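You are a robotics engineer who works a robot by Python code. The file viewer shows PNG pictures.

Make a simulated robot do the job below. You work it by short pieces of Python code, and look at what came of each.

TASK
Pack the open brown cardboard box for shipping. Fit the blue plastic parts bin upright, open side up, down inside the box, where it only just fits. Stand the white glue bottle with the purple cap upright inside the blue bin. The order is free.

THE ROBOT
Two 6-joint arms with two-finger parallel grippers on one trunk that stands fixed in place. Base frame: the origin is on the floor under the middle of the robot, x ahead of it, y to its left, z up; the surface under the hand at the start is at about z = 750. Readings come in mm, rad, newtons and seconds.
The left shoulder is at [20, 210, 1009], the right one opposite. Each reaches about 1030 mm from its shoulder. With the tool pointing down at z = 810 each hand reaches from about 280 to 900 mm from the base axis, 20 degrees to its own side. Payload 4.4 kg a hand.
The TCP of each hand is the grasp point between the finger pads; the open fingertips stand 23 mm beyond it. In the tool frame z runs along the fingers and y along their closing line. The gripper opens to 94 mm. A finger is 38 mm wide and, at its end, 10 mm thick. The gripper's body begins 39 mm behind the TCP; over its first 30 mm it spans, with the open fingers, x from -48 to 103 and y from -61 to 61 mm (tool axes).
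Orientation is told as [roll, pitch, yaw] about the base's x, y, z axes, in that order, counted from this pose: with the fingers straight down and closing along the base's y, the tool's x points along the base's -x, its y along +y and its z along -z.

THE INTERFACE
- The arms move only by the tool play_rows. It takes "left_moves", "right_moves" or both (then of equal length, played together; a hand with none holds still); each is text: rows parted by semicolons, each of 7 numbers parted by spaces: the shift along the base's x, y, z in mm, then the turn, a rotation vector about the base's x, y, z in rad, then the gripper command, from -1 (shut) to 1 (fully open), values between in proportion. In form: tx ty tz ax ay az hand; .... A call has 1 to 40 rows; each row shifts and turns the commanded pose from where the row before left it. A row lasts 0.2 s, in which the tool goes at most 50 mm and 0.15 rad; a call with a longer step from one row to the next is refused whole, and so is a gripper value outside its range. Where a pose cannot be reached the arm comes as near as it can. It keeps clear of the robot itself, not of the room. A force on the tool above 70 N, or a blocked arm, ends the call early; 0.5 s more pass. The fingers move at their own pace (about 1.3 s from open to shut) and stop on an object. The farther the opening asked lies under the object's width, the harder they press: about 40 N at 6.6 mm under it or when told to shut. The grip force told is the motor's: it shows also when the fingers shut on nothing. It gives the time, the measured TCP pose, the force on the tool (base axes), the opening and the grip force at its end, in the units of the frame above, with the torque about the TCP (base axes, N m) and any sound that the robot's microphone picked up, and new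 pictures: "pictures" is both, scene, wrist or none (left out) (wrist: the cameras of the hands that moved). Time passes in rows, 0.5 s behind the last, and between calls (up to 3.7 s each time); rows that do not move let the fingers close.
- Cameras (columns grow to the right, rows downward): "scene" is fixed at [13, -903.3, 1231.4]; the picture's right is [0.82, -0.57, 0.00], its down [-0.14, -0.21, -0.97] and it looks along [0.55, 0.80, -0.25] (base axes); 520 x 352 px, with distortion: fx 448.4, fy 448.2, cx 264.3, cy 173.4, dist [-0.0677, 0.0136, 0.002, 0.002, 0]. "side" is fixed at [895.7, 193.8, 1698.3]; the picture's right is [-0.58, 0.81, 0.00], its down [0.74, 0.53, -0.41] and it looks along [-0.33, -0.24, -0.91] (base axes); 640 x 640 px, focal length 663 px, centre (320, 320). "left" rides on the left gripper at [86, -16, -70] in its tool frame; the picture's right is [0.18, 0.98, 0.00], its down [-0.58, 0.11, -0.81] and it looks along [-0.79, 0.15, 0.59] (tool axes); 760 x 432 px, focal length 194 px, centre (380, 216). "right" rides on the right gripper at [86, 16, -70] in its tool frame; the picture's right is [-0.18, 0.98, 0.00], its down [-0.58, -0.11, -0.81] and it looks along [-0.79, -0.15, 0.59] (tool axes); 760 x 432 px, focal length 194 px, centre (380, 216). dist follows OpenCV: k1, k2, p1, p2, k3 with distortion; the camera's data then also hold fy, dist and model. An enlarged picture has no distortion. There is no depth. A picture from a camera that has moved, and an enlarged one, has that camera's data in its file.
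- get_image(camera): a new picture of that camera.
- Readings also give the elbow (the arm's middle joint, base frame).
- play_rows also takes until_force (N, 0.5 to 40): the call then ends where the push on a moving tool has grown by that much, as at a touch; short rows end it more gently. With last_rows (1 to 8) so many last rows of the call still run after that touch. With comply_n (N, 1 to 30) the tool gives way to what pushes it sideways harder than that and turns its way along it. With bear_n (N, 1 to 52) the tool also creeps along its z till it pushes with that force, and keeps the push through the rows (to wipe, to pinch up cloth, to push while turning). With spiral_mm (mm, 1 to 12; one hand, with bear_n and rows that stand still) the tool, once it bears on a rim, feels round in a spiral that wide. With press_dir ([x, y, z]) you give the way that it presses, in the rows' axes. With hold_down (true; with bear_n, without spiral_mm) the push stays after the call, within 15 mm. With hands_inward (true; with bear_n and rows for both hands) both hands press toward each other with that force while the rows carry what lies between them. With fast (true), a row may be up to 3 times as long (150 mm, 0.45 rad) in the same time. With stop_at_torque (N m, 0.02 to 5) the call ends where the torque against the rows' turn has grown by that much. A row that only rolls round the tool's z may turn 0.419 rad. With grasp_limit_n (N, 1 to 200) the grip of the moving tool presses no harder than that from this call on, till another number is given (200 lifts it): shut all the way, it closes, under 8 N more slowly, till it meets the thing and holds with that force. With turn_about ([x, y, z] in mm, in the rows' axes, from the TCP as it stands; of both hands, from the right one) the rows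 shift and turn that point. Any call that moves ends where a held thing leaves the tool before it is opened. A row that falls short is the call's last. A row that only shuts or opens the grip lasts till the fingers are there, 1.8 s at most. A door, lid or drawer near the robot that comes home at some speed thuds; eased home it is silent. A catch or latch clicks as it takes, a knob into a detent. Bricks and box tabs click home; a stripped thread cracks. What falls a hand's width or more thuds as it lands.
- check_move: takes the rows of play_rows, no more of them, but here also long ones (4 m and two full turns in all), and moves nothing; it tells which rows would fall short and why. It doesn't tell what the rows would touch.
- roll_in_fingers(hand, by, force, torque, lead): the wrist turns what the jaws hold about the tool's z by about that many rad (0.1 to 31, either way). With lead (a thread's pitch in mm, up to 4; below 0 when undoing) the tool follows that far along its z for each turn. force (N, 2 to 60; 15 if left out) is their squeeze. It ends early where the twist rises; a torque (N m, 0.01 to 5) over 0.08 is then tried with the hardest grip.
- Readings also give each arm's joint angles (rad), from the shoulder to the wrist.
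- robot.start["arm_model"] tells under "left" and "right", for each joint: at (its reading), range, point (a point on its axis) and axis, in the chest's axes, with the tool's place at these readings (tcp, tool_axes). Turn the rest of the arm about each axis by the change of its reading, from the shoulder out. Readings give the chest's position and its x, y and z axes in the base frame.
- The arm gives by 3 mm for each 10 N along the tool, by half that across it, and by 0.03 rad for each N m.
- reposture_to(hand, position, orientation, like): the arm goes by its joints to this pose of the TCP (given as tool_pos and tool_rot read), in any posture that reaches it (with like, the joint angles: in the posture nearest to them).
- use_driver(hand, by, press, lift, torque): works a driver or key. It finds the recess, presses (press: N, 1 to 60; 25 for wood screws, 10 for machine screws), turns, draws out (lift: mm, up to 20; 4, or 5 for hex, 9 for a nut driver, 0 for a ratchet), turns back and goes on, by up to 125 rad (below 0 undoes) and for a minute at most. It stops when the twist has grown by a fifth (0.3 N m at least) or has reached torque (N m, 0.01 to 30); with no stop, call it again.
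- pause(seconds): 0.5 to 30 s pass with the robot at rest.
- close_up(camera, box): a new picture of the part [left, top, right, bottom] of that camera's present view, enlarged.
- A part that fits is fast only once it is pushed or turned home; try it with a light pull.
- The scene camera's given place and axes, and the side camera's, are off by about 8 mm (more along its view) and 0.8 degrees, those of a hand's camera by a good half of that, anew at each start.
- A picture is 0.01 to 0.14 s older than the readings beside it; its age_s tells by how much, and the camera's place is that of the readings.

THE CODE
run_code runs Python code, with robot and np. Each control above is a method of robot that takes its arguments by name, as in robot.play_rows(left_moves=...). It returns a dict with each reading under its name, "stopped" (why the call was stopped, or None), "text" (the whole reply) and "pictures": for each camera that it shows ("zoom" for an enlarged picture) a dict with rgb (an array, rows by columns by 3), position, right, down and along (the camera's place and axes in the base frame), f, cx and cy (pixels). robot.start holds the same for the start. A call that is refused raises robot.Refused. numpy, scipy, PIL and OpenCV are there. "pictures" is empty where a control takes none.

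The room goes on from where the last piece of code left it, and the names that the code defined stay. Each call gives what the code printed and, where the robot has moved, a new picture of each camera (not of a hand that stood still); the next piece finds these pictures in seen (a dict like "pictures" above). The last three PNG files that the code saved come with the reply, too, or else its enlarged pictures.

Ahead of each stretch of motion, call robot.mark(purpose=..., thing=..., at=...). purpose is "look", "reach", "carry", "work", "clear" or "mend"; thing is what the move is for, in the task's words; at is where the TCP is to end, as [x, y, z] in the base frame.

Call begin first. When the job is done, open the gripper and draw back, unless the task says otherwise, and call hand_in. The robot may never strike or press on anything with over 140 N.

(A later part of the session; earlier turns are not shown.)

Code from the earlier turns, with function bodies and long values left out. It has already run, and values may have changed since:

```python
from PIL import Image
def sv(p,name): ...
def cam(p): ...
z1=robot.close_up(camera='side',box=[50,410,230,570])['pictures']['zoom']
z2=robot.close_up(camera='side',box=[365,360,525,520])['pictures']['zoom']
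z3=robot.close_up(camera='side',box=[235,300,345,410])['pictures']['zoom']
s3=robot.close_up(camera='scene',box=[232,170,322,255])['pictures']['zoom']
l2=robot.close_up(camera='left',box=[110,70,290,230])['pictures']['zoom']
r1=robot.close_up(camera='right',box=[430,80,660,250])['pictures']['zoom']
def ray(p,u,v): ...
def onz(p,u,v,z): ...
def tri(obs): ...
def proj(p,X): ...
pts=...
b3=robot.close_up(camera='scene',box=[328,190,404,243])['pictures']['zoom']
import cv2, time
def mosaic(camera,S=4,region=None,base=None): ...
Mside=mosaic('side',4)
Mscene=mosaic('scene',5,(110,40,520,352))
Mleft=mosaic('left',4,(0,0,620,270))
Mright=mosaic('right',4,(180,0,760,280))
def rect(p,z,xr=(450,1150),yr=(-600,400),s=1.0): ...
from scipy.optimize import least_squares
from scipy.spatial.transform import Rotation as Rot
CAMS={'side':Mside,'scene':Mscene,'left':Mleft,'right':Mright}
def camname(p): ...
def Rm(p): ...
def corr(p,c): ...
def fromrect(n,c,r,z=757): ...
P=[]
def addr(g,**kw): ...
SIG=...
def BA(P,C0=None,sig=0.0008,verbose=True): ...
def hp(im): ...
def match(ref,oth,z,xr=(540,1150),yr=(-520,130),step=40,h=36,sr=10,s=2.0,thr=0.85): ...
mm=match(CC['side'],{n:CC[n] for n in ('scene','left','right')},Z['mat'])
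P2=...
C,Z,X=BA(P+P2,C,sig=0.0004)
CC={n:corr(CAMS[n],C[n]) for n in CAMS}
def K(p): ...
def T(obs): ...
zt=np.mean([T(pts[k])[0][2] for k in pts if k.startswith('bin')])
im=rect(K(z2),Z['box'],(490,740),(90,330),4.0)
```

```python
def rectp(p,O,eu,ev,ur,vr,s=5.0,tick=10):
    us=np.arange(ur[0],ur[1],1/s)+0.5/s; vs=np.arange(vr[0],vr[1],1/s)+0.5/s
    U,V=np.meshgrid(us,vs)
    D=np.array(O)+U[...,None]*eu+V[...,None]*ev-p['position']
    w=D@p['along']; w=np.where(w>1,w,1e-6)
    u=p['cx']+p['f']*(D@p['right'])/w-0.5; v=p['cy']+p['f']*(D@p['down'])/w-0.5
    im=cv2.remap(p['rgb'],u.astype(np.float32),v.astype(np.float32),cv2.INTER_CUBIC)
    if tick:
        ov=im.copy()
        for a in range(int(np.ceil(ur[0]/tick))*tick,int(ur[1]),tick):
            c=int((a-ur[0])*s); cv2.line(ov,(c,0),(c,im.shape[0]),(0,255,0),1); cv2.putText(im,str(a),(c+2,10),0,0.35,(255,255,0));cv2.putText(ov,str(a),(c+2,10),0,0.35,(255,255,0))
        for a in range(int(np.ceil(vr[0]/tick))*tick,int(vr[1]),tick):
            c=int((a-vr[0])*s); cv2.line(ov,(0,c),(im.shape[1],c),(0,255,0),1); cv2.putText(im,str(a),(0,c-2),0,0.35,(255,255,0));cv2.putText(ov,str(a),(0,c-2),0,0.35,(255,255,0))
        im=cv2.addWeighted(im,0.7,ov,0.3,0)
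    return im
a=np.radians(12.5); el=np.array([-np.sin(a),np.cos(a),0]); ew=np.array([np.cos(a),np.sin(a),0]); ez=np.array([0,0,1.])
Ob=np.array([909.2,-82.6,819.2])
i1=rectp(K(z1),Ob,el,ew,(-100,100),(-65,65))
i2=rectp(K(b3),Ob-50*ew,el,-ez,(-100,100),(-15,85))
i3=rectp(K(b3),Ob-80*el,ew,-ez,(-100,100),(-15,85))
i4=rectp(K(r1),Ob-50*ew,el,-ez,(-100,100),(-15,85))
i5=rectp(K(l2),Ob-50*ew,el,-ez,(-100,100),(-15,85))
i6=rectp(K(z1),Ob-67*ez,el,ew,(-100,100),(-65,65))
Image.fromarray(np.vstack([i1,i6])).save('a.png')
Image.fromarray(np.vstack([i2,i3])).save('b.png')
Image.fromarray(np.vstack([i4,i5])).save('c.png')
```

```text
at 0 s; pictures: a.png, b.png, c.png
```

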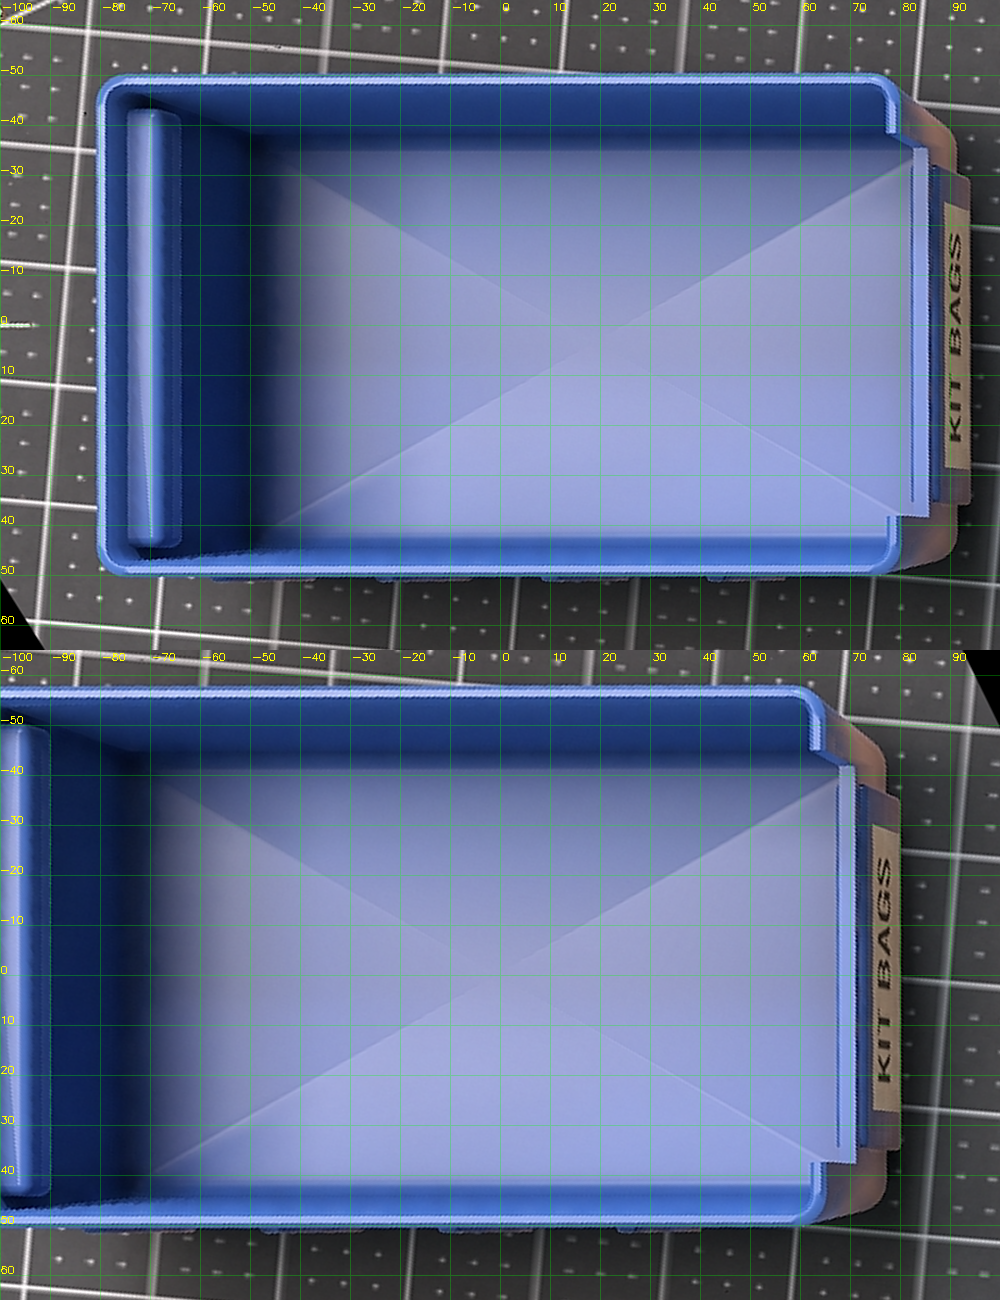

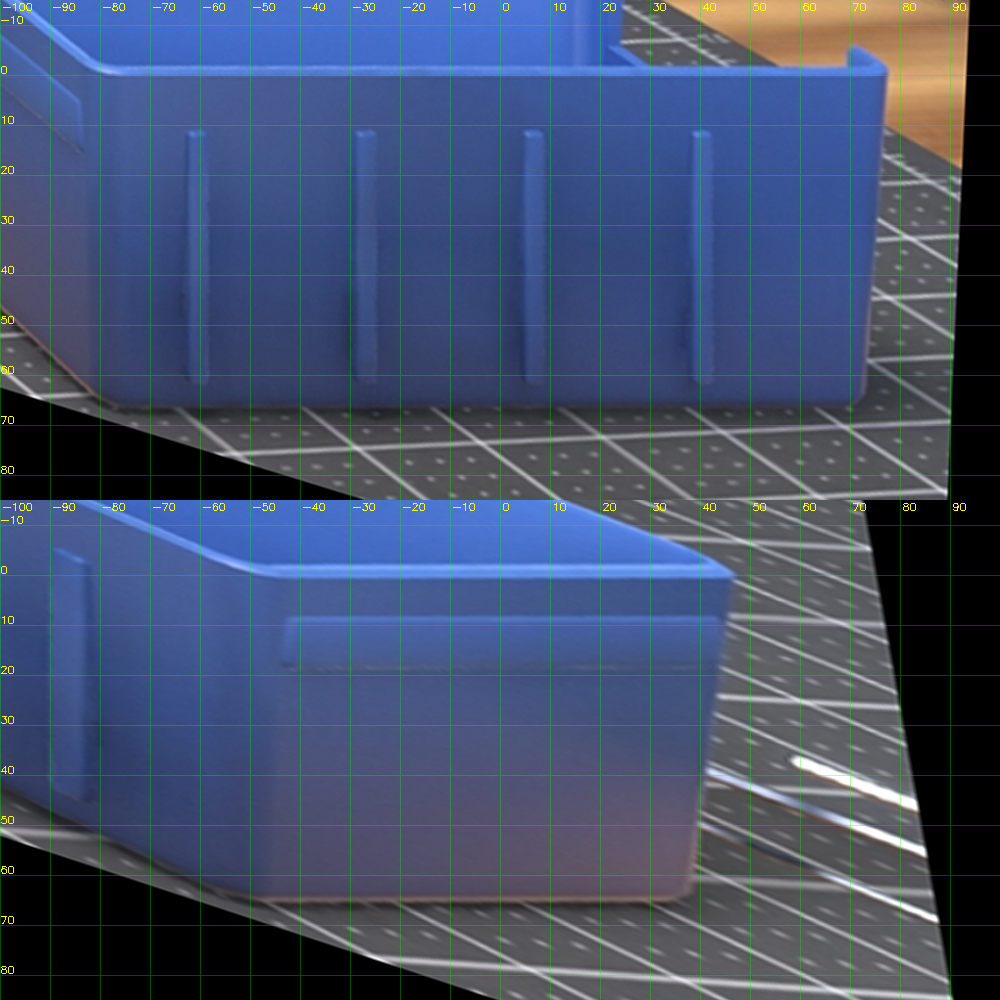

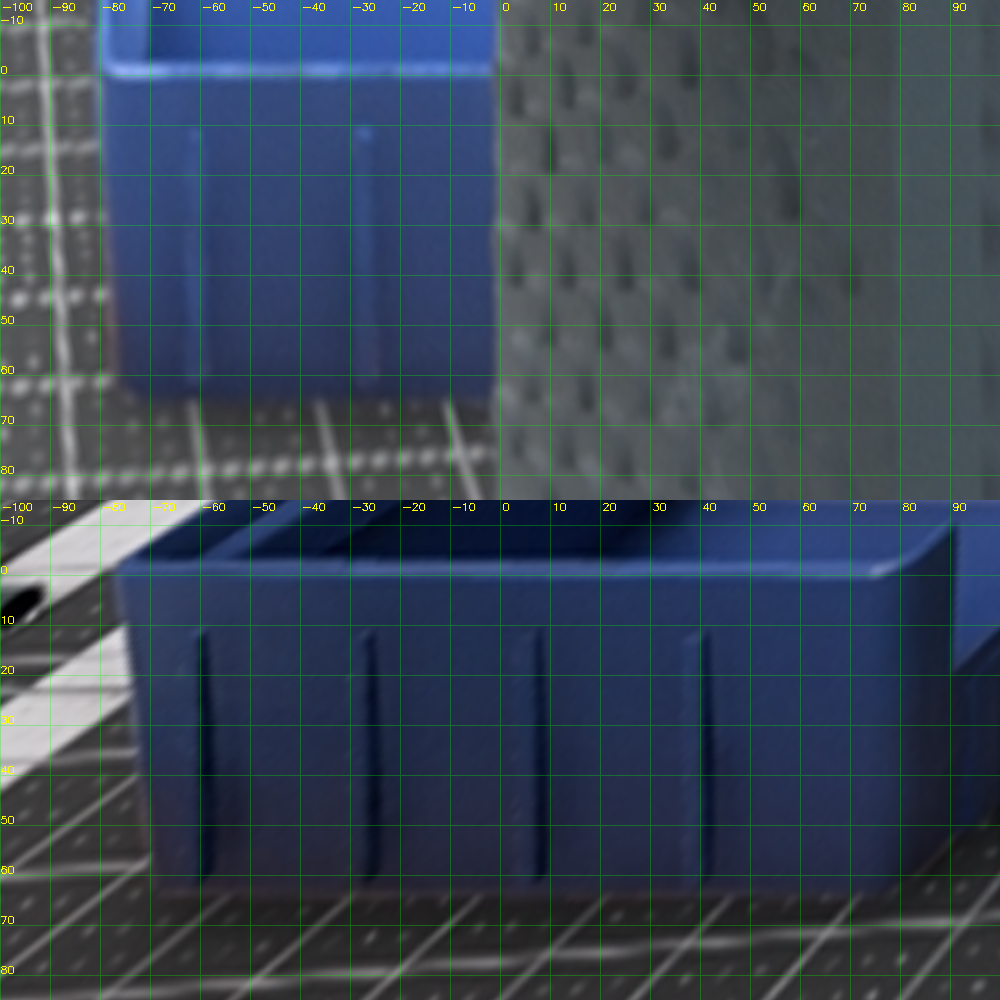

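```python
R0=np.diag([-1.,1,-1])
def rpy(r): return Rot.from_euler('xyz',r)
def yawR(d): return Rot.from_euler('z',d,degrees=True)
def fmt(rows): return '; '.join(' '.join(f'{v:.4f}' for v in r) for r in rows)
def bez(ctrl,n=400):
    t=np.linspace(0,1,n)[:,None]; Q=[np.array(c,float)[None] for c in ctrl]
    while len(Q)>1: Q=[a*(1-t)+b*t for a,b in zip(Q,Q[1:])]
    return Q[0]
def ease(t,a=0.3):
    t=np.clip(t,0,1); v=1/(1-a)
    return np.where(t<a,v*t*t/(2*a),np.where(t>1-a,1-v*(1-t)**2/(2*a),v*(t-a/2)))
def path(ctrl,Ra,Rb,g0,g1,n,rspan=(0,1),gspan=(0,1)):
    B=bez(ctrl) if not isinstance(ctrl,np.ndarray) else ctrl
    L=np.r_[0,np.cumsum(np.linalg.norm(np.diff(B,axis=0),axis=1))]
    t=np.linspace(0,1,n+1); s=ease(t)*L[-1]
    Pp=np.stack([np.interp(s,L,B[:,k]) for k in range(3)],1)
    rv=(Rb*Ra.inv()).as_rotvec(); fr=ease((t-rspan[0])/(rspan[1]-rspan[0]))
    g=g0+(g1-g0)*np.clip((t-gspan[0])/(gspan[1]-gspan[0]),0,1)
    rows=np.c_[np.diff(Pp,axis=0),np.diff(fr)[:,None]*rv,g[1:]]
    print('max step',np.linalg.norm(rows[:,:3],axis=1).max().round(1),np.linalg.norm(rows[:,3:6],axis=1).max().round(3))
    return rows,Pp
st=robot.start
def pose(r,h='right'): return np.array(r[h+'_tool_pos'],float),rpy(r[h+'_tool_rot'])
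p0,Ra=pose(st)
G=Ob-48.7*ew+np.array([0,0,-3.0])
Rg=Rot.from_rotvec(-np.radians(1.5)*el)*yawR(-77.5)
print(G, Rg.as_matrix()@R0[:,2]*100)
pre=G+np.array([0,0,50.])
rows,Pp=path([p0,[760,-150,990],pre+[0,0,60],pre],Ra,Rg,1,-0.15,16,(0,0.95),(0.2,0.8))
chk=np.vstack([rows,[[0,0,-25,0,0,0,-0.15]]*2])
print(robot.check_move(right_moves=fmt(chk))['text'])
# bottle profile
tip=np.array([651.4,-26.4,924.9])
ims=[]
for p in (K(s3),K(r1),K(l2)):
    d=tip-p['position'];d[2]=0;d/=np.linalg.norm(d);e=np.array([d[1],-d[0],0])
    ims.append(rectp(p,[tip[0],tip[1],750],e,-ez,(-50,50),(-185,20),4.0)); print(np.degrees(np.arctan2(d[1],d[0])))
Image.fromarray(np.hstack(ims)).save('a.png')
Image.fromarray(np.hstack([rectp(K(z3),[tip[0],tip[1],z],np.array([0,1.,0]),np.array([1.,0,0]),(-50,50),(-50,50),5.0) for z in (755,835)])).save('b.png')
```

```text
[861.7 -93.1 816.2] [   2.6    0.6 -100. ]
max step 38.1 0.127
every row is in reach
53.88441204581711
47.789221348432946
-52.46111786807495
at 0 s; pictures: scene, side, a.png, b.png
```

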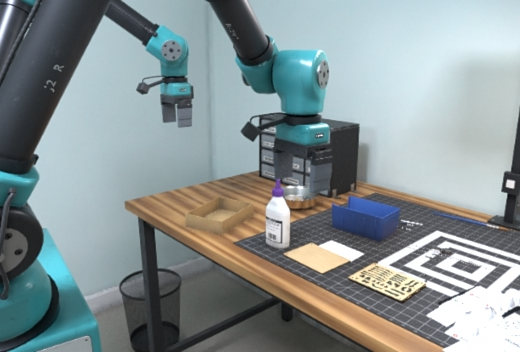

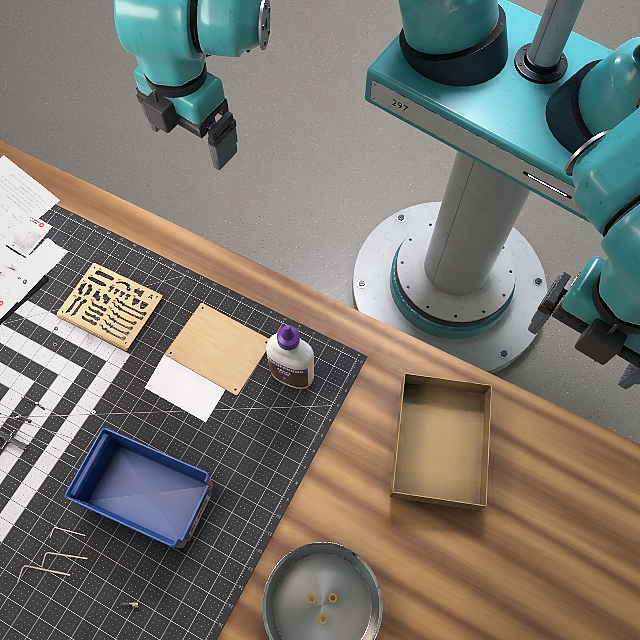

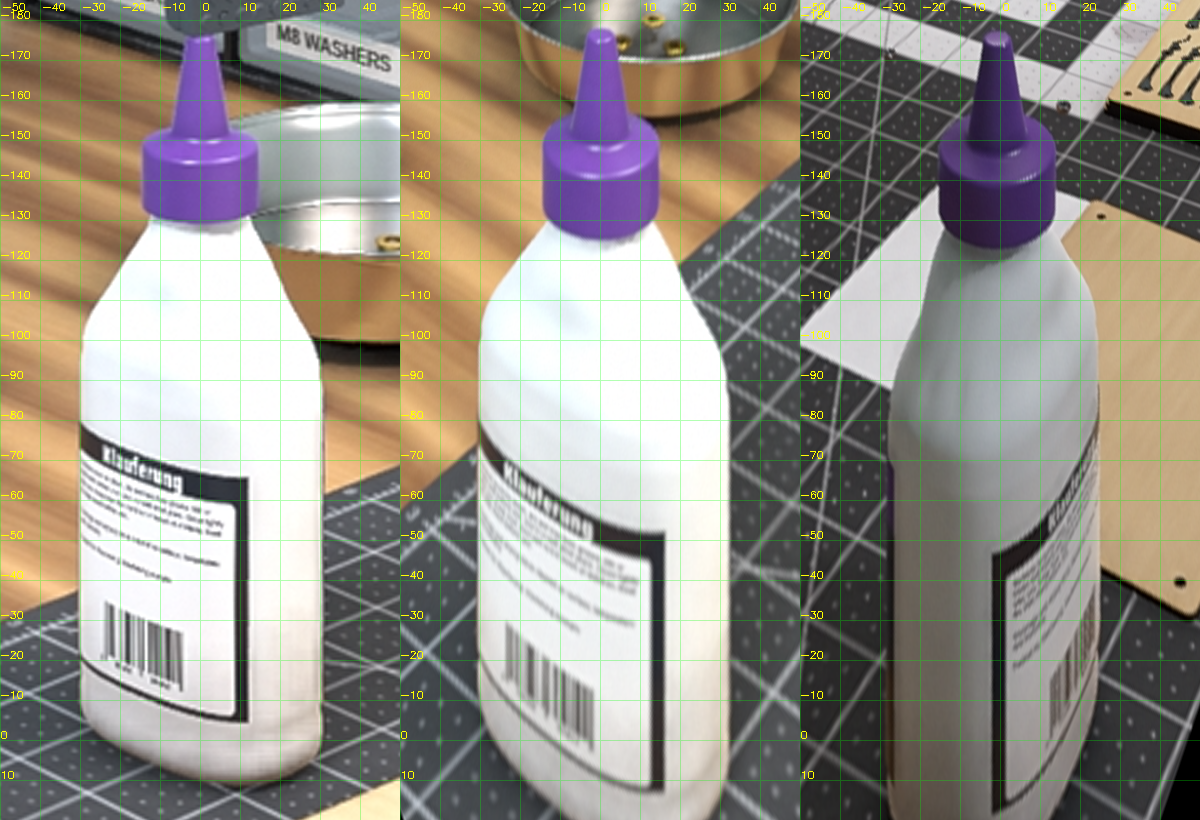

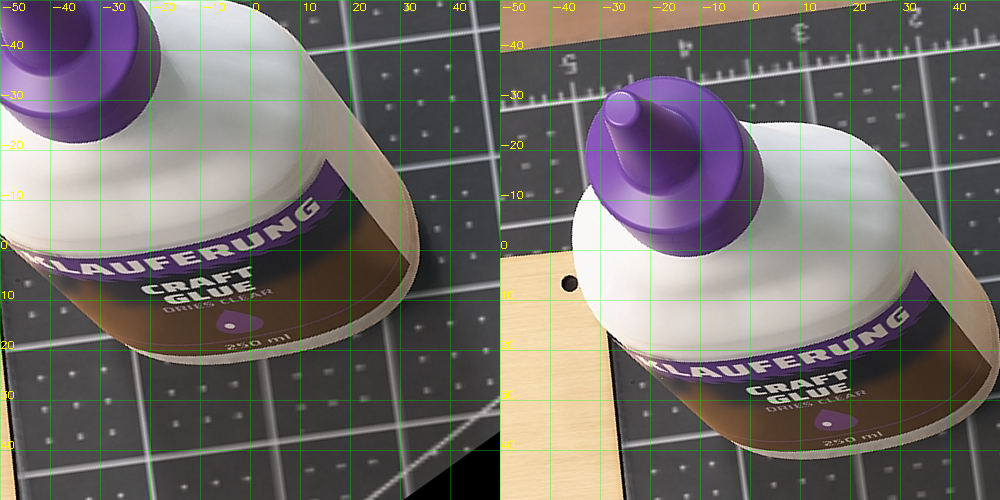

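```python
def show(r,h='right'):
    print('t',r['t'],'stopped',r['stopped'])
    for k in ('tool_pos','tool_rot','wrist_force','ft_torque','opening','gripper_force','joint angles','elbow'): print(' ',k,list(np.atleast_1d(r[h+'_'+k]).astype(float).round(3).tolist()))
robot.mark(purpose='reach',thing='blue plastic parts bin',at=[float(v) for v in G.round()])
r=robot.play_rows(right_moves=fmt(rows),pictures='none'); show(r)
cmdp,cmdR=pre.copy(),Rg
r_pre=r
```

```text
t 3.7 stopped None
  tool_pos [862.0, -92.6, 866.8]
  tool_rot [0.031, -0.002, -1.353]
  wrist_force [0.2, -0.2, -0.1]
  ft_torque [0.01, 0.0, 0.0]
  opening [39.7]
  gripper_force [0.1]
  joint angles [-0.222, 1.426, 0.0, 0.41, -0.351, 1.365, 1.651]
  elbow [474.3, -121.4, 1069.0]
at 4 s; pictures: scene, right, side
```

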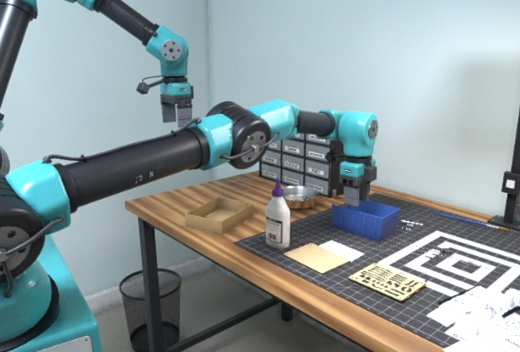

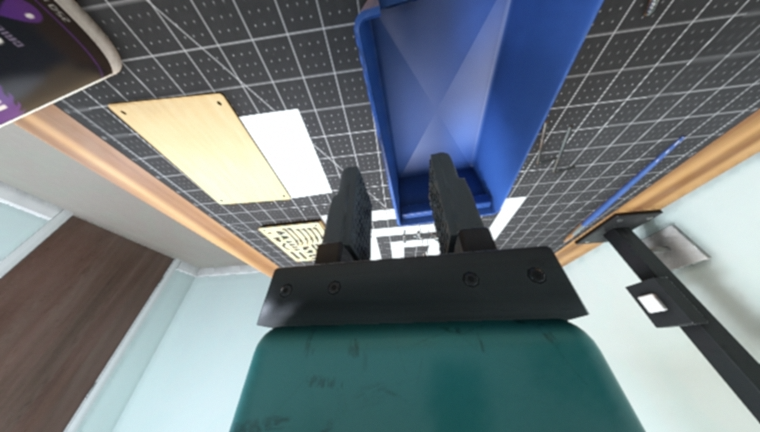

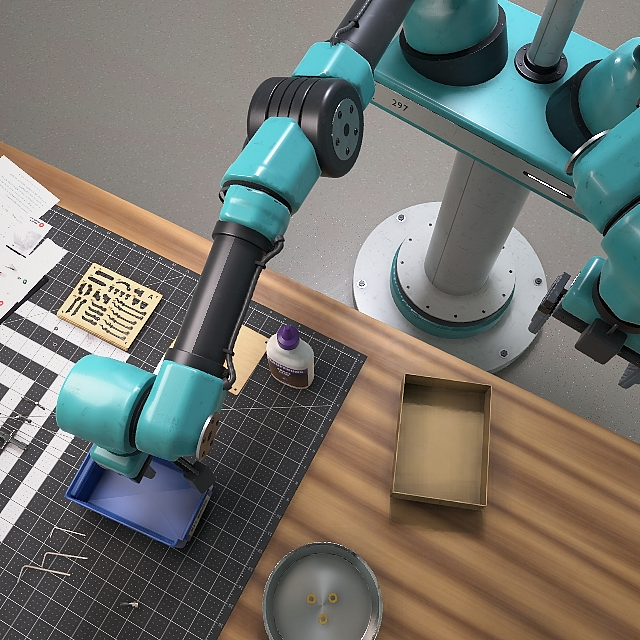

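```python
Mr2=mosaic('right',3,(0,0,760,290))
def onmat(X):
    return X[1]<45+(X[0]-563)*0.11-20 and X[0]>563+(50-X[1])*0.13+18
def addmatches(Mx,name='right',**kw):
    mm=match(K(Mside),{name:corr(Mx,C[name])},Z['mat'],**kw)
    out=[('mat',[('side',Mside,*proj(K(Mside),X)),(name,Mx,*o[name])]) for X,o in mm if onmat(X)]
    for X,o in mm[::4]: print(X,onz(corr(Mx,C[name]),*o[name],Z['mat'])-X)
    return out
P3=addmatches(Mr2,sr=20,step=30,thr=0.8)
print(len(P3))
C,Z,X=BA(P+P2+P3,C,sig=0.0005); print(X[:13])
q=corr(Mr2,C['right'])
Image.fromarray(np.vstack([rectp(q,Ob,el,ew,(-100,100),(-65,65)),rectp(K(z1),Ob,el,ew,(-100,100),(-65,65))])).save('a.png')
for k,o in pts.items(): print(k,*T(o))
```

```text
[ 598.  -282.   749.7] [-0.6 -7.   0. ]
[ 598.  -162.   749.7] [-1.  -6.1  0. ]
[ 628.  -372.   749.7] [-0.5 -7.4  0. ]
[ 628.  -252.   749.7] [-0.9 -6.7  0. ]
[ 718.  -102.   749.7] [-1.1 -5.3  0. ]
[ 748.  -192.   749.7] [-0.7 -7.3  0. ]
[ 778.  -192.   749.7] [ 0.3 -6.5  0. ]
[778.  -42.  749.7] [ 0.  -5.1  0. ]
[808.  -72.  749.7] [ 0.2 -5.2  0. ]
[838.  -72.  749.7] [ 0.6 -5.1  0. ]
[ 868.  -282.   749.7] [ 0.9 -5.7  0. ]
[1048.   -42.   749.7] [ 1.1 -4.7  0. ]
[1108.  -102.   749.7] [ 1.3 -4.9  0. ]
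38
side [-1.3  2.3  8.5] [-3.4  4.3  4.8] rms 0.64
scene [-1.8 -8.  19.1] [-16.1  -4.5  -0.5] rms 0.58
left [-1.8  2.8 -2.3] [-6.1  5.9 -2.6] rms 0.67
right [-9.8 -3.5  1.8] [ 1.4 -8.7  6.7] rms 0.55
{'box': np.float64(788.7), 'mat': np.float64(751.8), 'ply': np.float64(755.2), 'tip': np.float64(926.2)}
[[ 562.4   46.7  751.8]
 [ 644.5 -206.3  755.2]
 [ 634.   -90.5  755.2]
 [ 729.5 -198.9  755.2]
 [ 794.5 -195.   751.8]
 [ 783.6  -86.9  751.8]
 [1069.2 -208.1  751.8]
 [ 825.  -292.3  751.8]
 [ 566.   111.3  788.7]
 [ 510.5  221.4  788.7]
 [ 660.9  297.2  788.7]
 [ 716.5  186.4  788.7]
 [ 650.   -30.3  926.2]]
A [566.6 110.8 788.6] [0.3, 1.0, 0.9]
B [510.2 221.2 788.8] [0.4, 0.3, 0.2]
C [660.7 297.4 788.8] [0.4, 0.4, 0.1]
D [716.7 186.4 789. ] [0.3, 0.7, 0.2, 0.3]
Db [717.5 187.1 750.1] [0.3, 0.9, 1.0]
Bb [510.1 221.4 749.4] [0.0, 0.0]
tip [650.  -30.3 926.2] [0.1, 0.1, 0.2, 0.1]
bin_nb [ 876.7 -174.1  820.3] [0.8, 1.0, 0.9, 2.1]
bin_fb [ 970.8 -153.4  820. ] [1.3, 1.7, 0.7, 1.9]
bin_nf [842.1 -22.3 822.6] [0.3, 0.3]
bin_ff [936.8   0.8 821.1] [0.2, 0.2]
at 4 s; pictures: a.png
```

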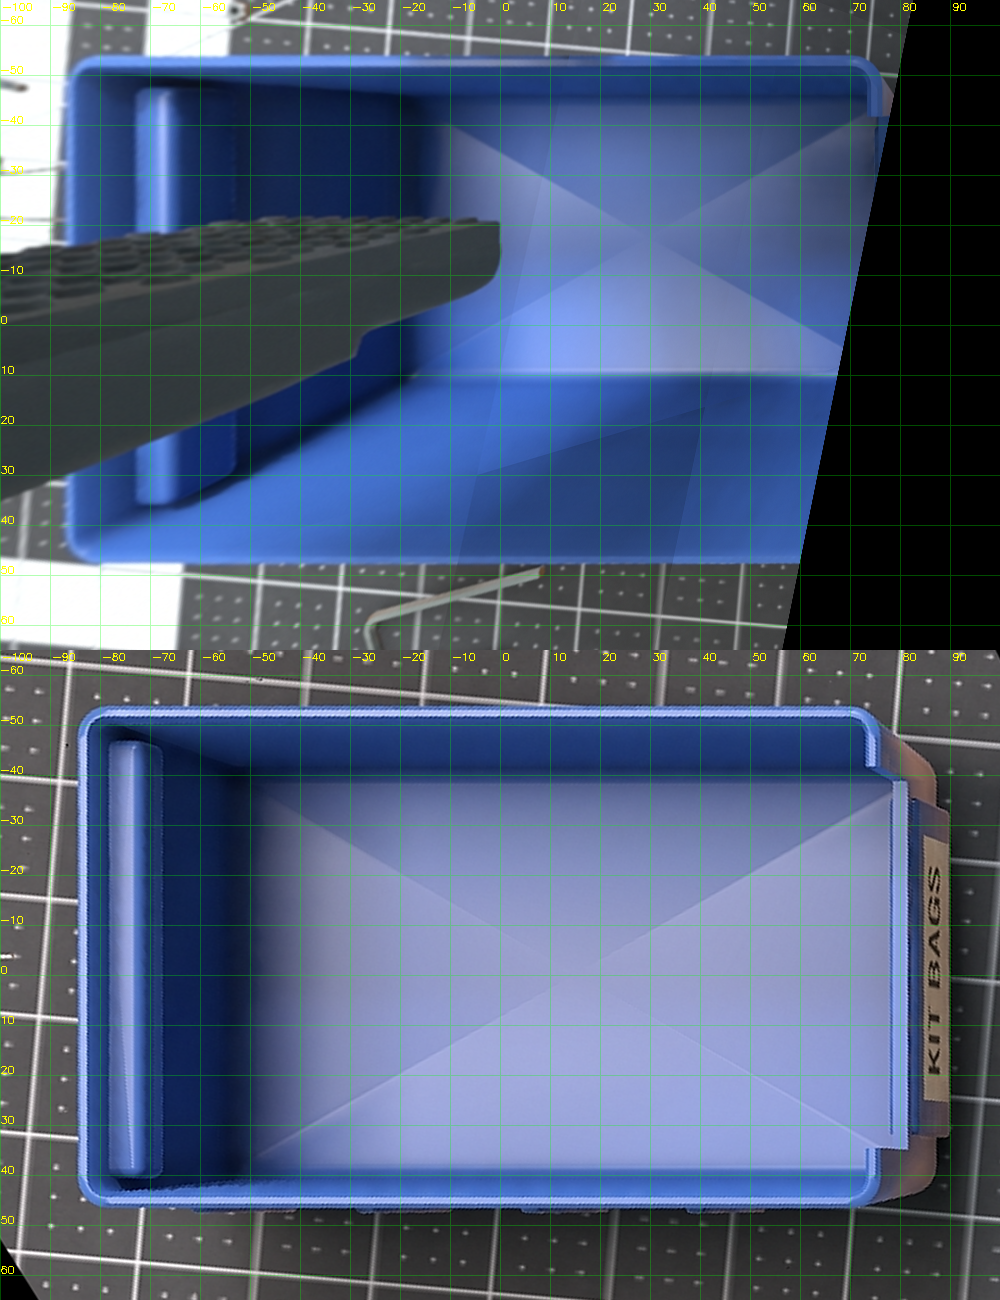

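```python
def toolM(r,h='right'):
    p,R=pose(r,h); return p,R.as_matrix()@R0
tp,TM=toolM(r_pre)
ims=[]
for q in (Mr2,corr(Mr2,C['right'])):
    ims.append(rectp(q,tp+19*TM[:,0],TM[:,1],TM[:,2],(-80,80),(-60,40),6.0))
tp0,TM0=toolM(st)
ims.append(rectp(corr(Mright,C['right']),tp0+19*TM0[:,0],TM0[:,1],TM0[:,2],(-80,80),(-60,40),6.0))
Image.fromarray(np.vstack(ims)).save('a.png')
print(TM.T@(Mr2['position']-tp), TM0.T@(Mright['position']-tp0), TM.T@(corr(Mr2,C['right'])['position']-tp))
g1=robot.close_up(camera='scene',box=[315,160,415,245])['pictures']['zoom']
im=g1['rgb'].copy(); q=K(g1)
for x in (-19,19):
    for y in (-29.85,-19.85,19.85,29.85):
        u=proj(q,tp+TM@[x,y,23]); cv2.circle(im,tuple(int(v) for v in u),2,(255,0,0),-1)
Image.fromarray(im).resize((1040,706)).save('b.png')
```

```text
[ 86.   17.1 -70.3] [ 84.7  16.3 -70.9] [ 88.4   7.6 -66.4]
at 4 s; pictures: a.png, b.png
```

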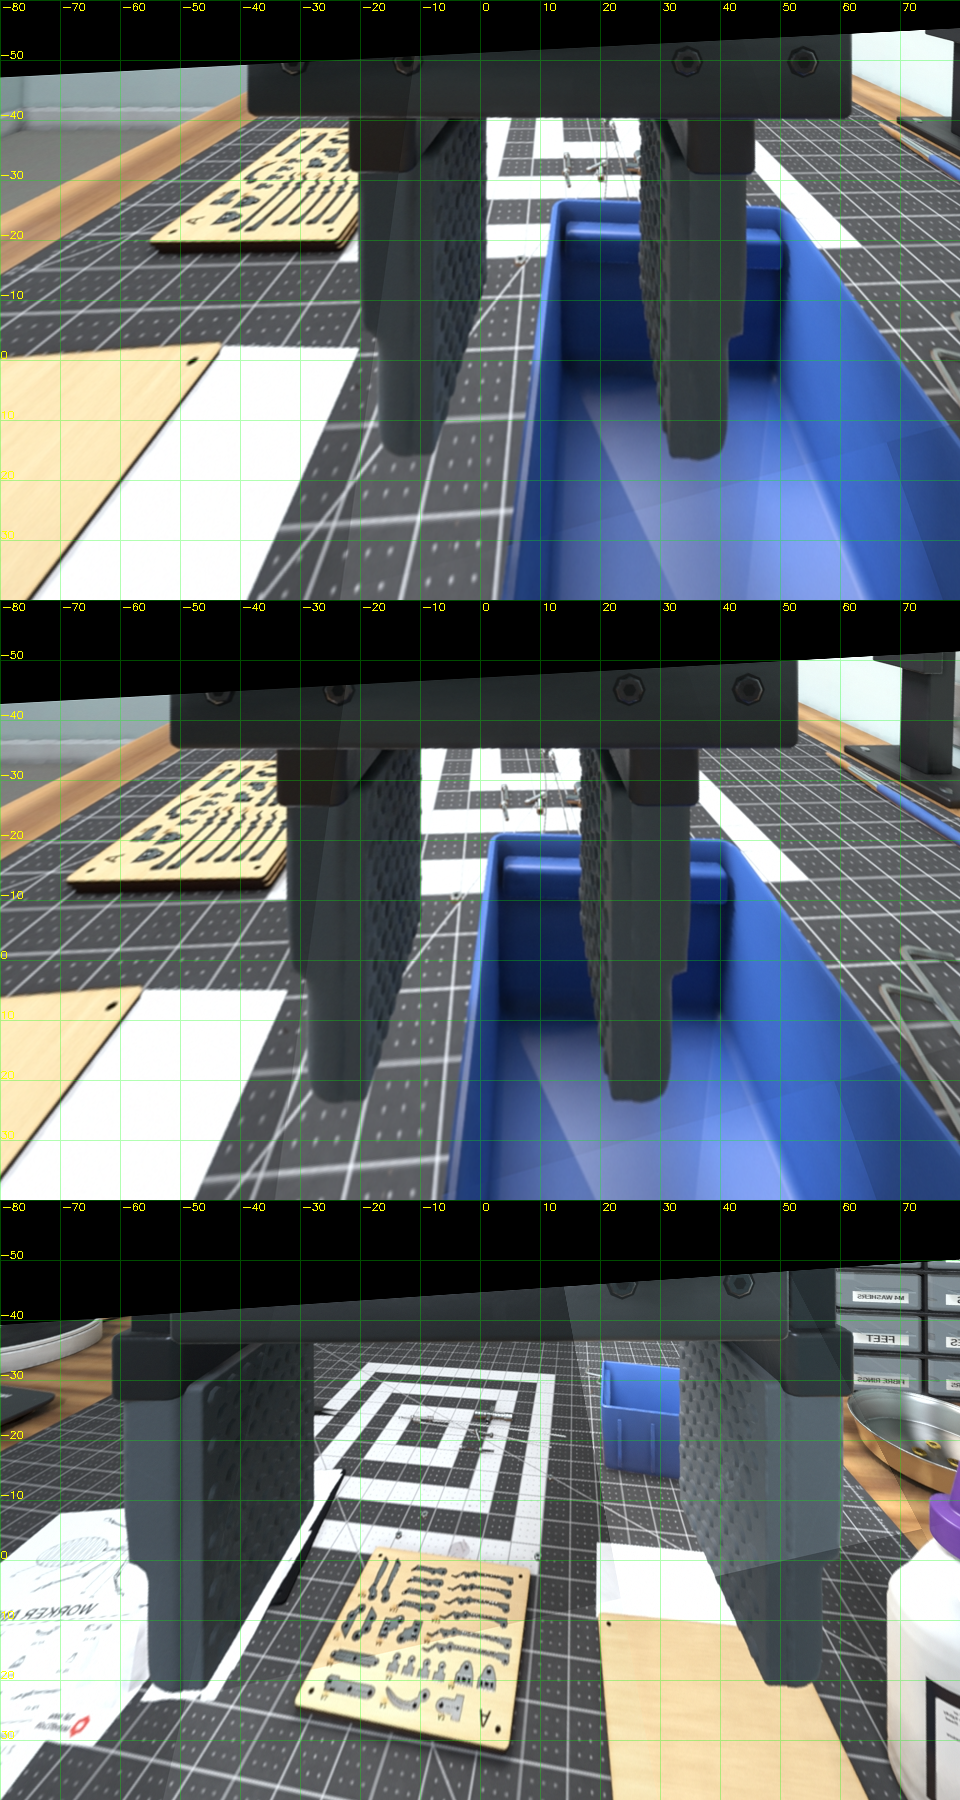

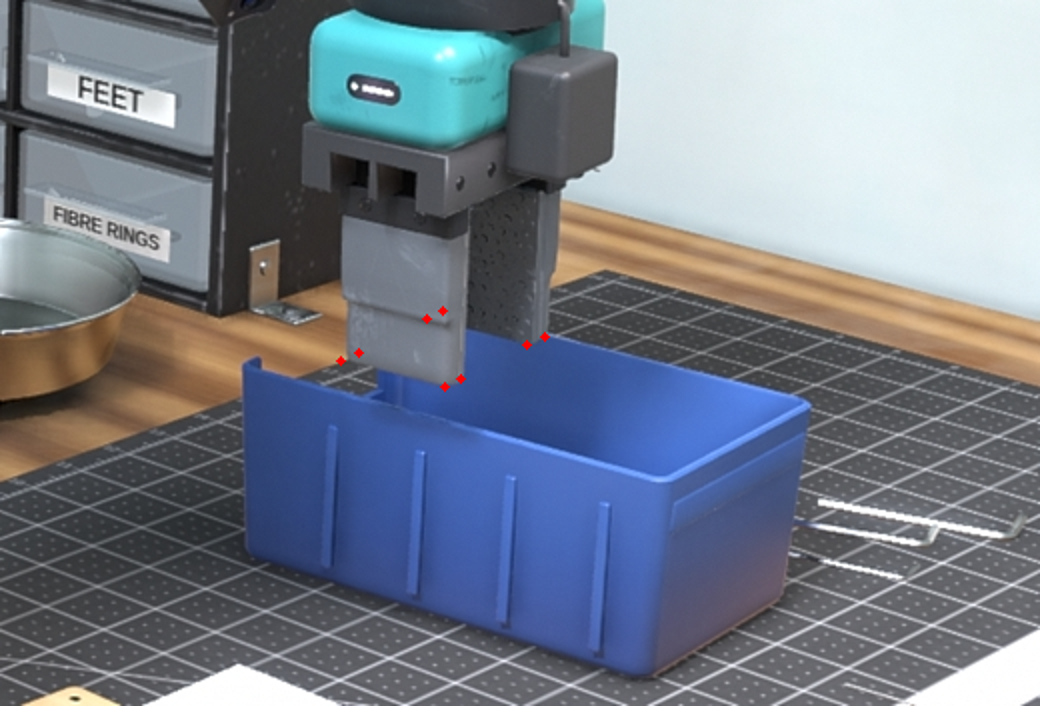

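```python
Ob2=Ob-4.5*el-3.6*ew; Ob2[2]=821.5
G=Ob2-48.7*ew-9*el+[0,0,-3]
p,_=pose(r_pre)
rows,_=path([p,G+[0,0,25],G],cmdR,cmdR,-0.15,-0.4,5,gspan=(0.3,1))
rows=np.vstack([rows,[0,0,0,0,0,0,-1]])
robot.mark(purpose='reach',thing='blue plastic parts bin',at=[float(v) for v in G.round()])
r=robot.play_rows(right_moves=fmt(rows),pictures='none'); show(r); print(G); print(r['text'][:300])
r_g=r
```

```text
max step 14.6 0.0
t 5.8 stopped None
  tool_pos [861.6, -106.9, 817.3]
  tool_rot [0.031, -0.002, -1.351]
  wrist_force [0.1, -0.9, 1.4]
  ft_torque [0.08, -0.12, 0.03]
  opening [2.5]
  gripper_force [40.2]
  joint angles [-0.185, 1.436, 0.0, 0.497, -0.361, 1.262, 1.651]
  elbow [480.7, -138.6, 1061.2]
[ 861.1 -107.1  818.5]
t: 5.8
left_tool_pos: [519.0, 270.1, 1059.3]
left_tool_rot: [-0.001, -0.001, -0.001]
left_wrist_force: [0.2, 0.0, 0.2]
left_ft_torque: [0.0, -0.02, 0.03]
left_opening: 94.0
left_gripper_force: 0.0
left_joint angles: [-0.173, 0.298, 0.0, 2.023, -0.433, 0.929, 0.452]
left_elbow: [194.7, 326.8, 1428.5]
at 6 s; pictures: scene, right, side
```

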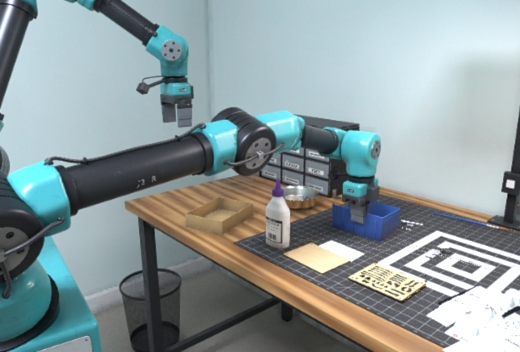

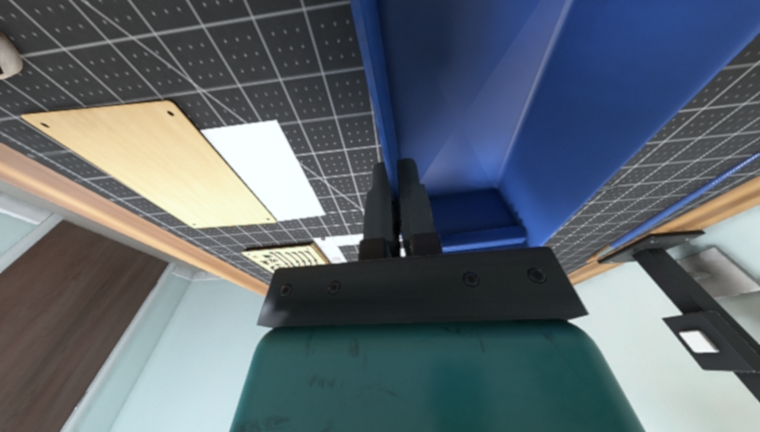

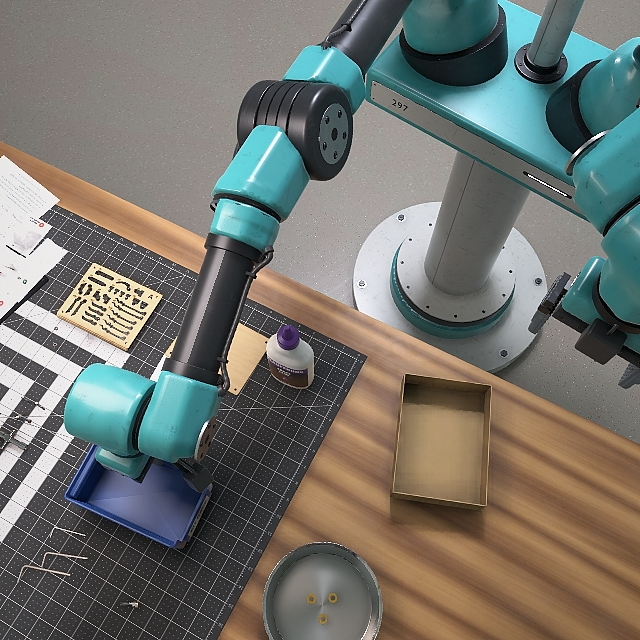

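```python
AM=robot.start['arm_model']; chest=np.array(robot.start['chest position'])
def FK(h,q):
    m=AM[h]; R=np.eye(3); t=np.zeros(3); Ps=[];As=[]
    for i in range(7):
        p=np.array(m['point'][i]);a=np.array(m['axis'][i]); Ps.append(R@p+t+chest);As.append(R@a)
        Ri=Rot.from_rotvec(a*(q[i]-m['at'][i])).as_matrix()
        t=t+R@(p-Ri@p); R=R@Ri
    return R@np.array(m['tcp'])+t+chest, R@np.array(m['tool_axes']).T, Ps, As
def IK(h,p,R,q0):
    def f(q):
        tp,TM,_,_=FK(h,q); return np.r_[tp-p,300*Rot.from_matrix(TM@(R.as_matrix()@R0).T).as_rotvec(),0.01*(q-q0)]
    return least_squares(f,np.array(q0,float)).x
def spheres(h,q):
    tp,TM,Ps,As=FK(h,q); s=1 if h=='right' else -1; a=As[5]*s; S=[]
    def cap(a_,b_,r): S.extend([np.r_[a_+(b_-a_)*t,r] for t in np.linspace(0,1,8)])
    cap(Ps[1],Ps[3],60);cap(Ps[3],Ps[4],60);cap(Ps[4],Ps[5]+85*a,45);cap(Ps[5],Ps[5]+90*a,58);cap(Ps[5],tp-70*TM[:,2],62);cap(tp-70*TM[:,2],tp+TM@[90,0,-75],40)
    cap(tp+TM@[0,50,-40],tp+TM@[0,50,10],22);cap(tp+TM@[0,-50,-40],tp+TM@[0,-50,10],22)
    return np.array(S)
def clear(A,B): return (np.linalg.norm(A[:,None,:3]-B[None,:,:3],axis=2)-A[:,None,3]-B[None,:,3]).min()
boxc=np.array([613.5,204.0,788.8]); boxa=26.77
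def axes(deg): a=np.radians(deg); return np.array([np.cos(a),np.sin(a),0]),np.array([-np.sin(a),np.cos(a),0])
bx,by=axes(boxa)
Hv=boxc+10.5*bx-48.7*by; Hv[2]=872
Rh=Rot.from_rotvec(np.radians(0.7)*bx)*yawR(104.2)*cmdR
p,_=pose(r_g)
rowsR,Pp=path([p,p+[0,0,110],[850,90,905],Hv+[50,0,55],Hv],cmdR,Rh,-1,-1,22,(0.1,1))
print(Hv,Rh.as_euler('xyz')*1000); print(Pp[::2])
qR=IK('right',Hv,Rh,[-0.6,0.7,0,1.4,-0.4,1,0.4]); qB=IK('right',np.array([614,204,985.]),yawR(30),qR); print(qR,qB)
pl,Rl=pose(r_g,'left')
for L in ([519,270,1059],[490,420,1059],[480,470,1059],[470,500,1059]):
    qL=IK('left',np.array(L,float),yawR(10),r_g['left_joint angles']); print(L,clear(spheres('left',qL),spheres('right',qR)),clear(spheres('left',qL),spheres('right',qB)))
rowsL,_=path([pl,[480,480,1059]],Rl,yawR(12),1,1,14)
rowsL=np.vstack([rowsL,[[0,0,0,0,0,0,1]]*8])
print(robot.check_move(right_moves=fmt(rowsR),left_moves=fmt(rowsL))['text'])
bott=np.array([[650,-30,z,rr] for z,rr in ((780,36),(810,36),(840,36),(870,22),(892,17),(920,8))],float)
q=np.array(r_g['right_joint angles']);Rr=cmdR;o=[]
for row,pp in zip(rowsR,Pp[1:]):
    Rr=Rot.from_rotvec(row[3:6])*Rr; q=IK('right',pp,Rr,q); o.append(clear(spheres('right',q),bott))
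print(np.array(o))
```

```text
max step 27.4 0.131
[644.8 165.2 872. ] [ 38.4   0.  466. ]
[[ 861.6 -106.9  817.3]
 [ 861.6 -106.5  825.6]
 [ 860.8  -99.2  849.2]
 [ 855.5  -70.5  877.9]
 [ 840.7  -22.6  897.2]
 [ 817.8   26.2  906.1]
 [ 787.7   71.7  909.4]
 [ 750.5  111.8  908.4]
 [ 707.5  143.6  902. ]
 [ 671.5  160.2  890.5]
 [ 650.8  164.9  877.7]
 [ 644.8  165.2  872. ]]
[-0.6  1.1 -0.   1.3 -0.3  0.9  0.4] [-0.7  1.   0.   1.3 -0.3  1.1  0.4]
[519, 270, 1059] -26.82880284894 -93.39163084781495
[490, 420, 1059] 92.52138413202985 6.062442741677344
[480, 470, 1059] 141.7599621353791 39.65418668154359
[470, 500, 1059] 169.84315636259157 65.19349199480746
max step 21.8 0.021
every row is in reach
[ 79.1  83.4  90.   98.  106.2 113.9 106.4  99.5  93.7  88.9  85.5  83.5
  83.   83.9  86.1  89.   91.9  94.   95.   95.3  95.3  95.2]
at 6 s; pictures: scene, side
```

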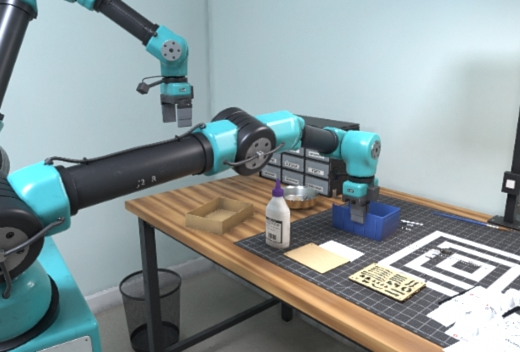

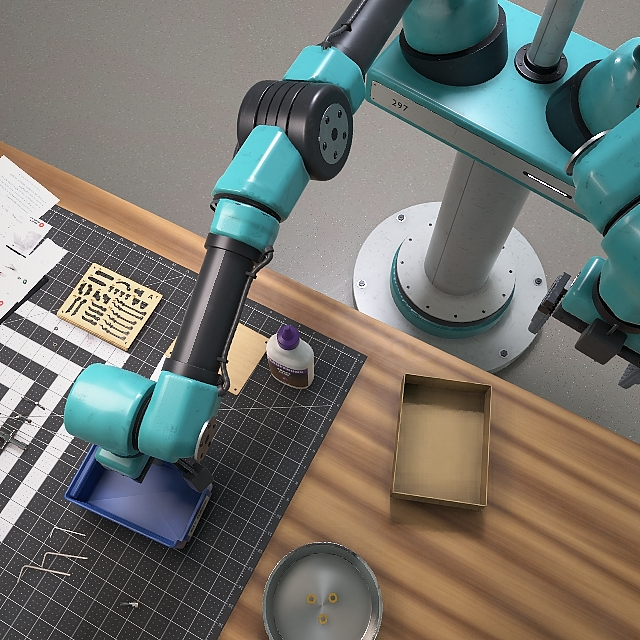

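```python
robot.mark(purpose='carry',thing='blue plastic parts bin',at=[645.,165.,817.])
r=robot.play_rows(right_moves=fmt(rowsR),left_moves=fmt(rowsL),pictures='none'); show(r); show(r,'left')
r_h=r; cmdR=Rh
```

```text
t 8.6 stopped stopped in row 12 (right hand): the held thing left the tool; the commanded pose is now the measured one
  tool_pos [794.3, 60.1, 909.7]
  tool_rot [0.034, 0.001, -0.514]
  wrist_force [-0.3, -0.5, -0.2]
  ft_torque [0.01, -0.03, -0.01]
  opening [0.0]
  gripper_force [31.2]
  joint angles [-0.424, 1.272, 0.0, 0.78, -0.318, 1.227, 1.066]
  elbow [439.4, -65.9, 1166.5]
t 8.6 stopped stopped in row 12 (right hand): the held thing left the tool; the commanded pose is now the measured one
  tool_pos [483.0, 463.7, 1060.0]
  tool_rot [0.003, 0.004, 0.195]
  wrist_force [-0.4, -0.1, 0.7]
  ft_torque [-0.01, -0.01, -0.01]
  opening [94.0]
  gripper_force [0.0]
  joint angles [0.201, 0.215, 0.0, 1.944, -0.424, 0.96, 0.241]
  elbow [157.6, 389.0, 1420.5]
at 9 s; pictures: scene, right, left, side
```

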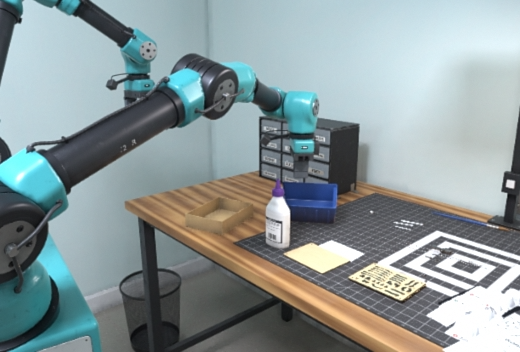

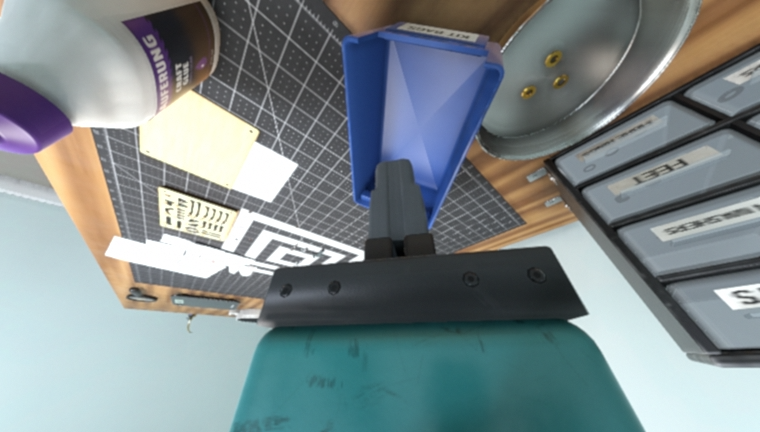

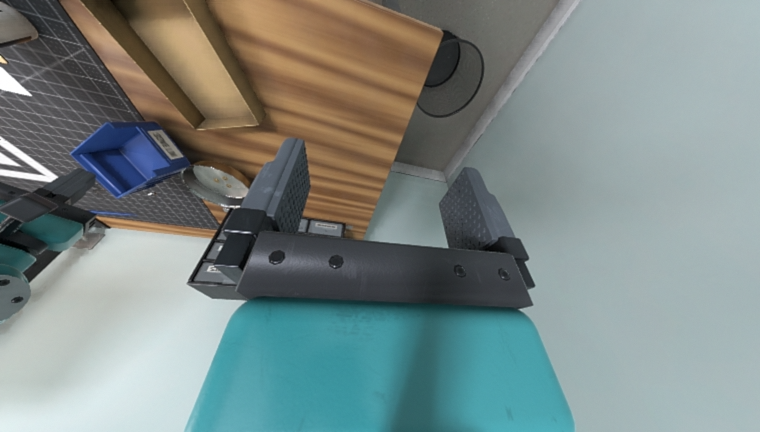

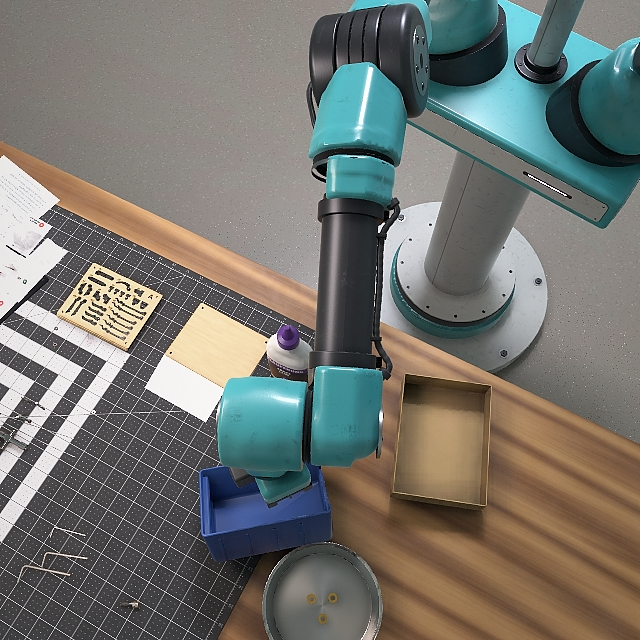

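```python
print(r['text'])
d1=robot.close_up(camera='side',box=[180,430,360,590])['pictures']['zoom']
d2=robot.close_up(camera='scene',box=[265,160,355,235])['pictures']['zoom']
d3=robot.close_up(camera='right',box=[300,0,560,250])['pictures']['zoom']
```

```text
t: 8.6
left_tool_pos: [483.0, 463.7, 1060.0]
left_tool_rot: [0.003, 0.004, 0.195]
left_wrist_force: [-0.4, -0.1, 0.7]
left_ft_torque: [-0.01, -0.01, -0.01]
left_opening: 94.0
left_gripper_force: 0.0
left_joint angles: [0.201, 0.215, 0.0, 1.944, -0.424, 0.96, 0.241]
left_elbow: [157.6, 389.0, 1420.5]
right_tool_pos: [794.3, 60.1, 909.7]
right_tool_rot: [0.034, 0.001, -0.514]
right_wrist_force: [-0.3, -0.5, -0.2]
right_ft_torque: [0.01, -0.03, -0.01]
right_opening: 0.0
right_gripper_force: 31.2
right_joint angles: [-0.424, 1.272, 0.0, 0.78, -0.318, 1.227, 1.066]
right_elbow: [439.4, -65.9, 1166.5]
left joints allow a turn about the tool's z of: [3.142, -2.618]
right joints allow a turn about the tool's z of: [1.92, -4.014]
chest position: [-0.7, -0.1, 1009.5]
chest axes: [[1.0, -0.0001, 0.0], [0.0001, 1.0, 0.0], [0.0, 0.0, 1.0]]
stopped in row 12 (right hand): the held thing left the tool; the commanded pose is now the measured one
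at 9 s; pictures: 116_zoom.png, 117_zoom.png, 118_zoom.png
```

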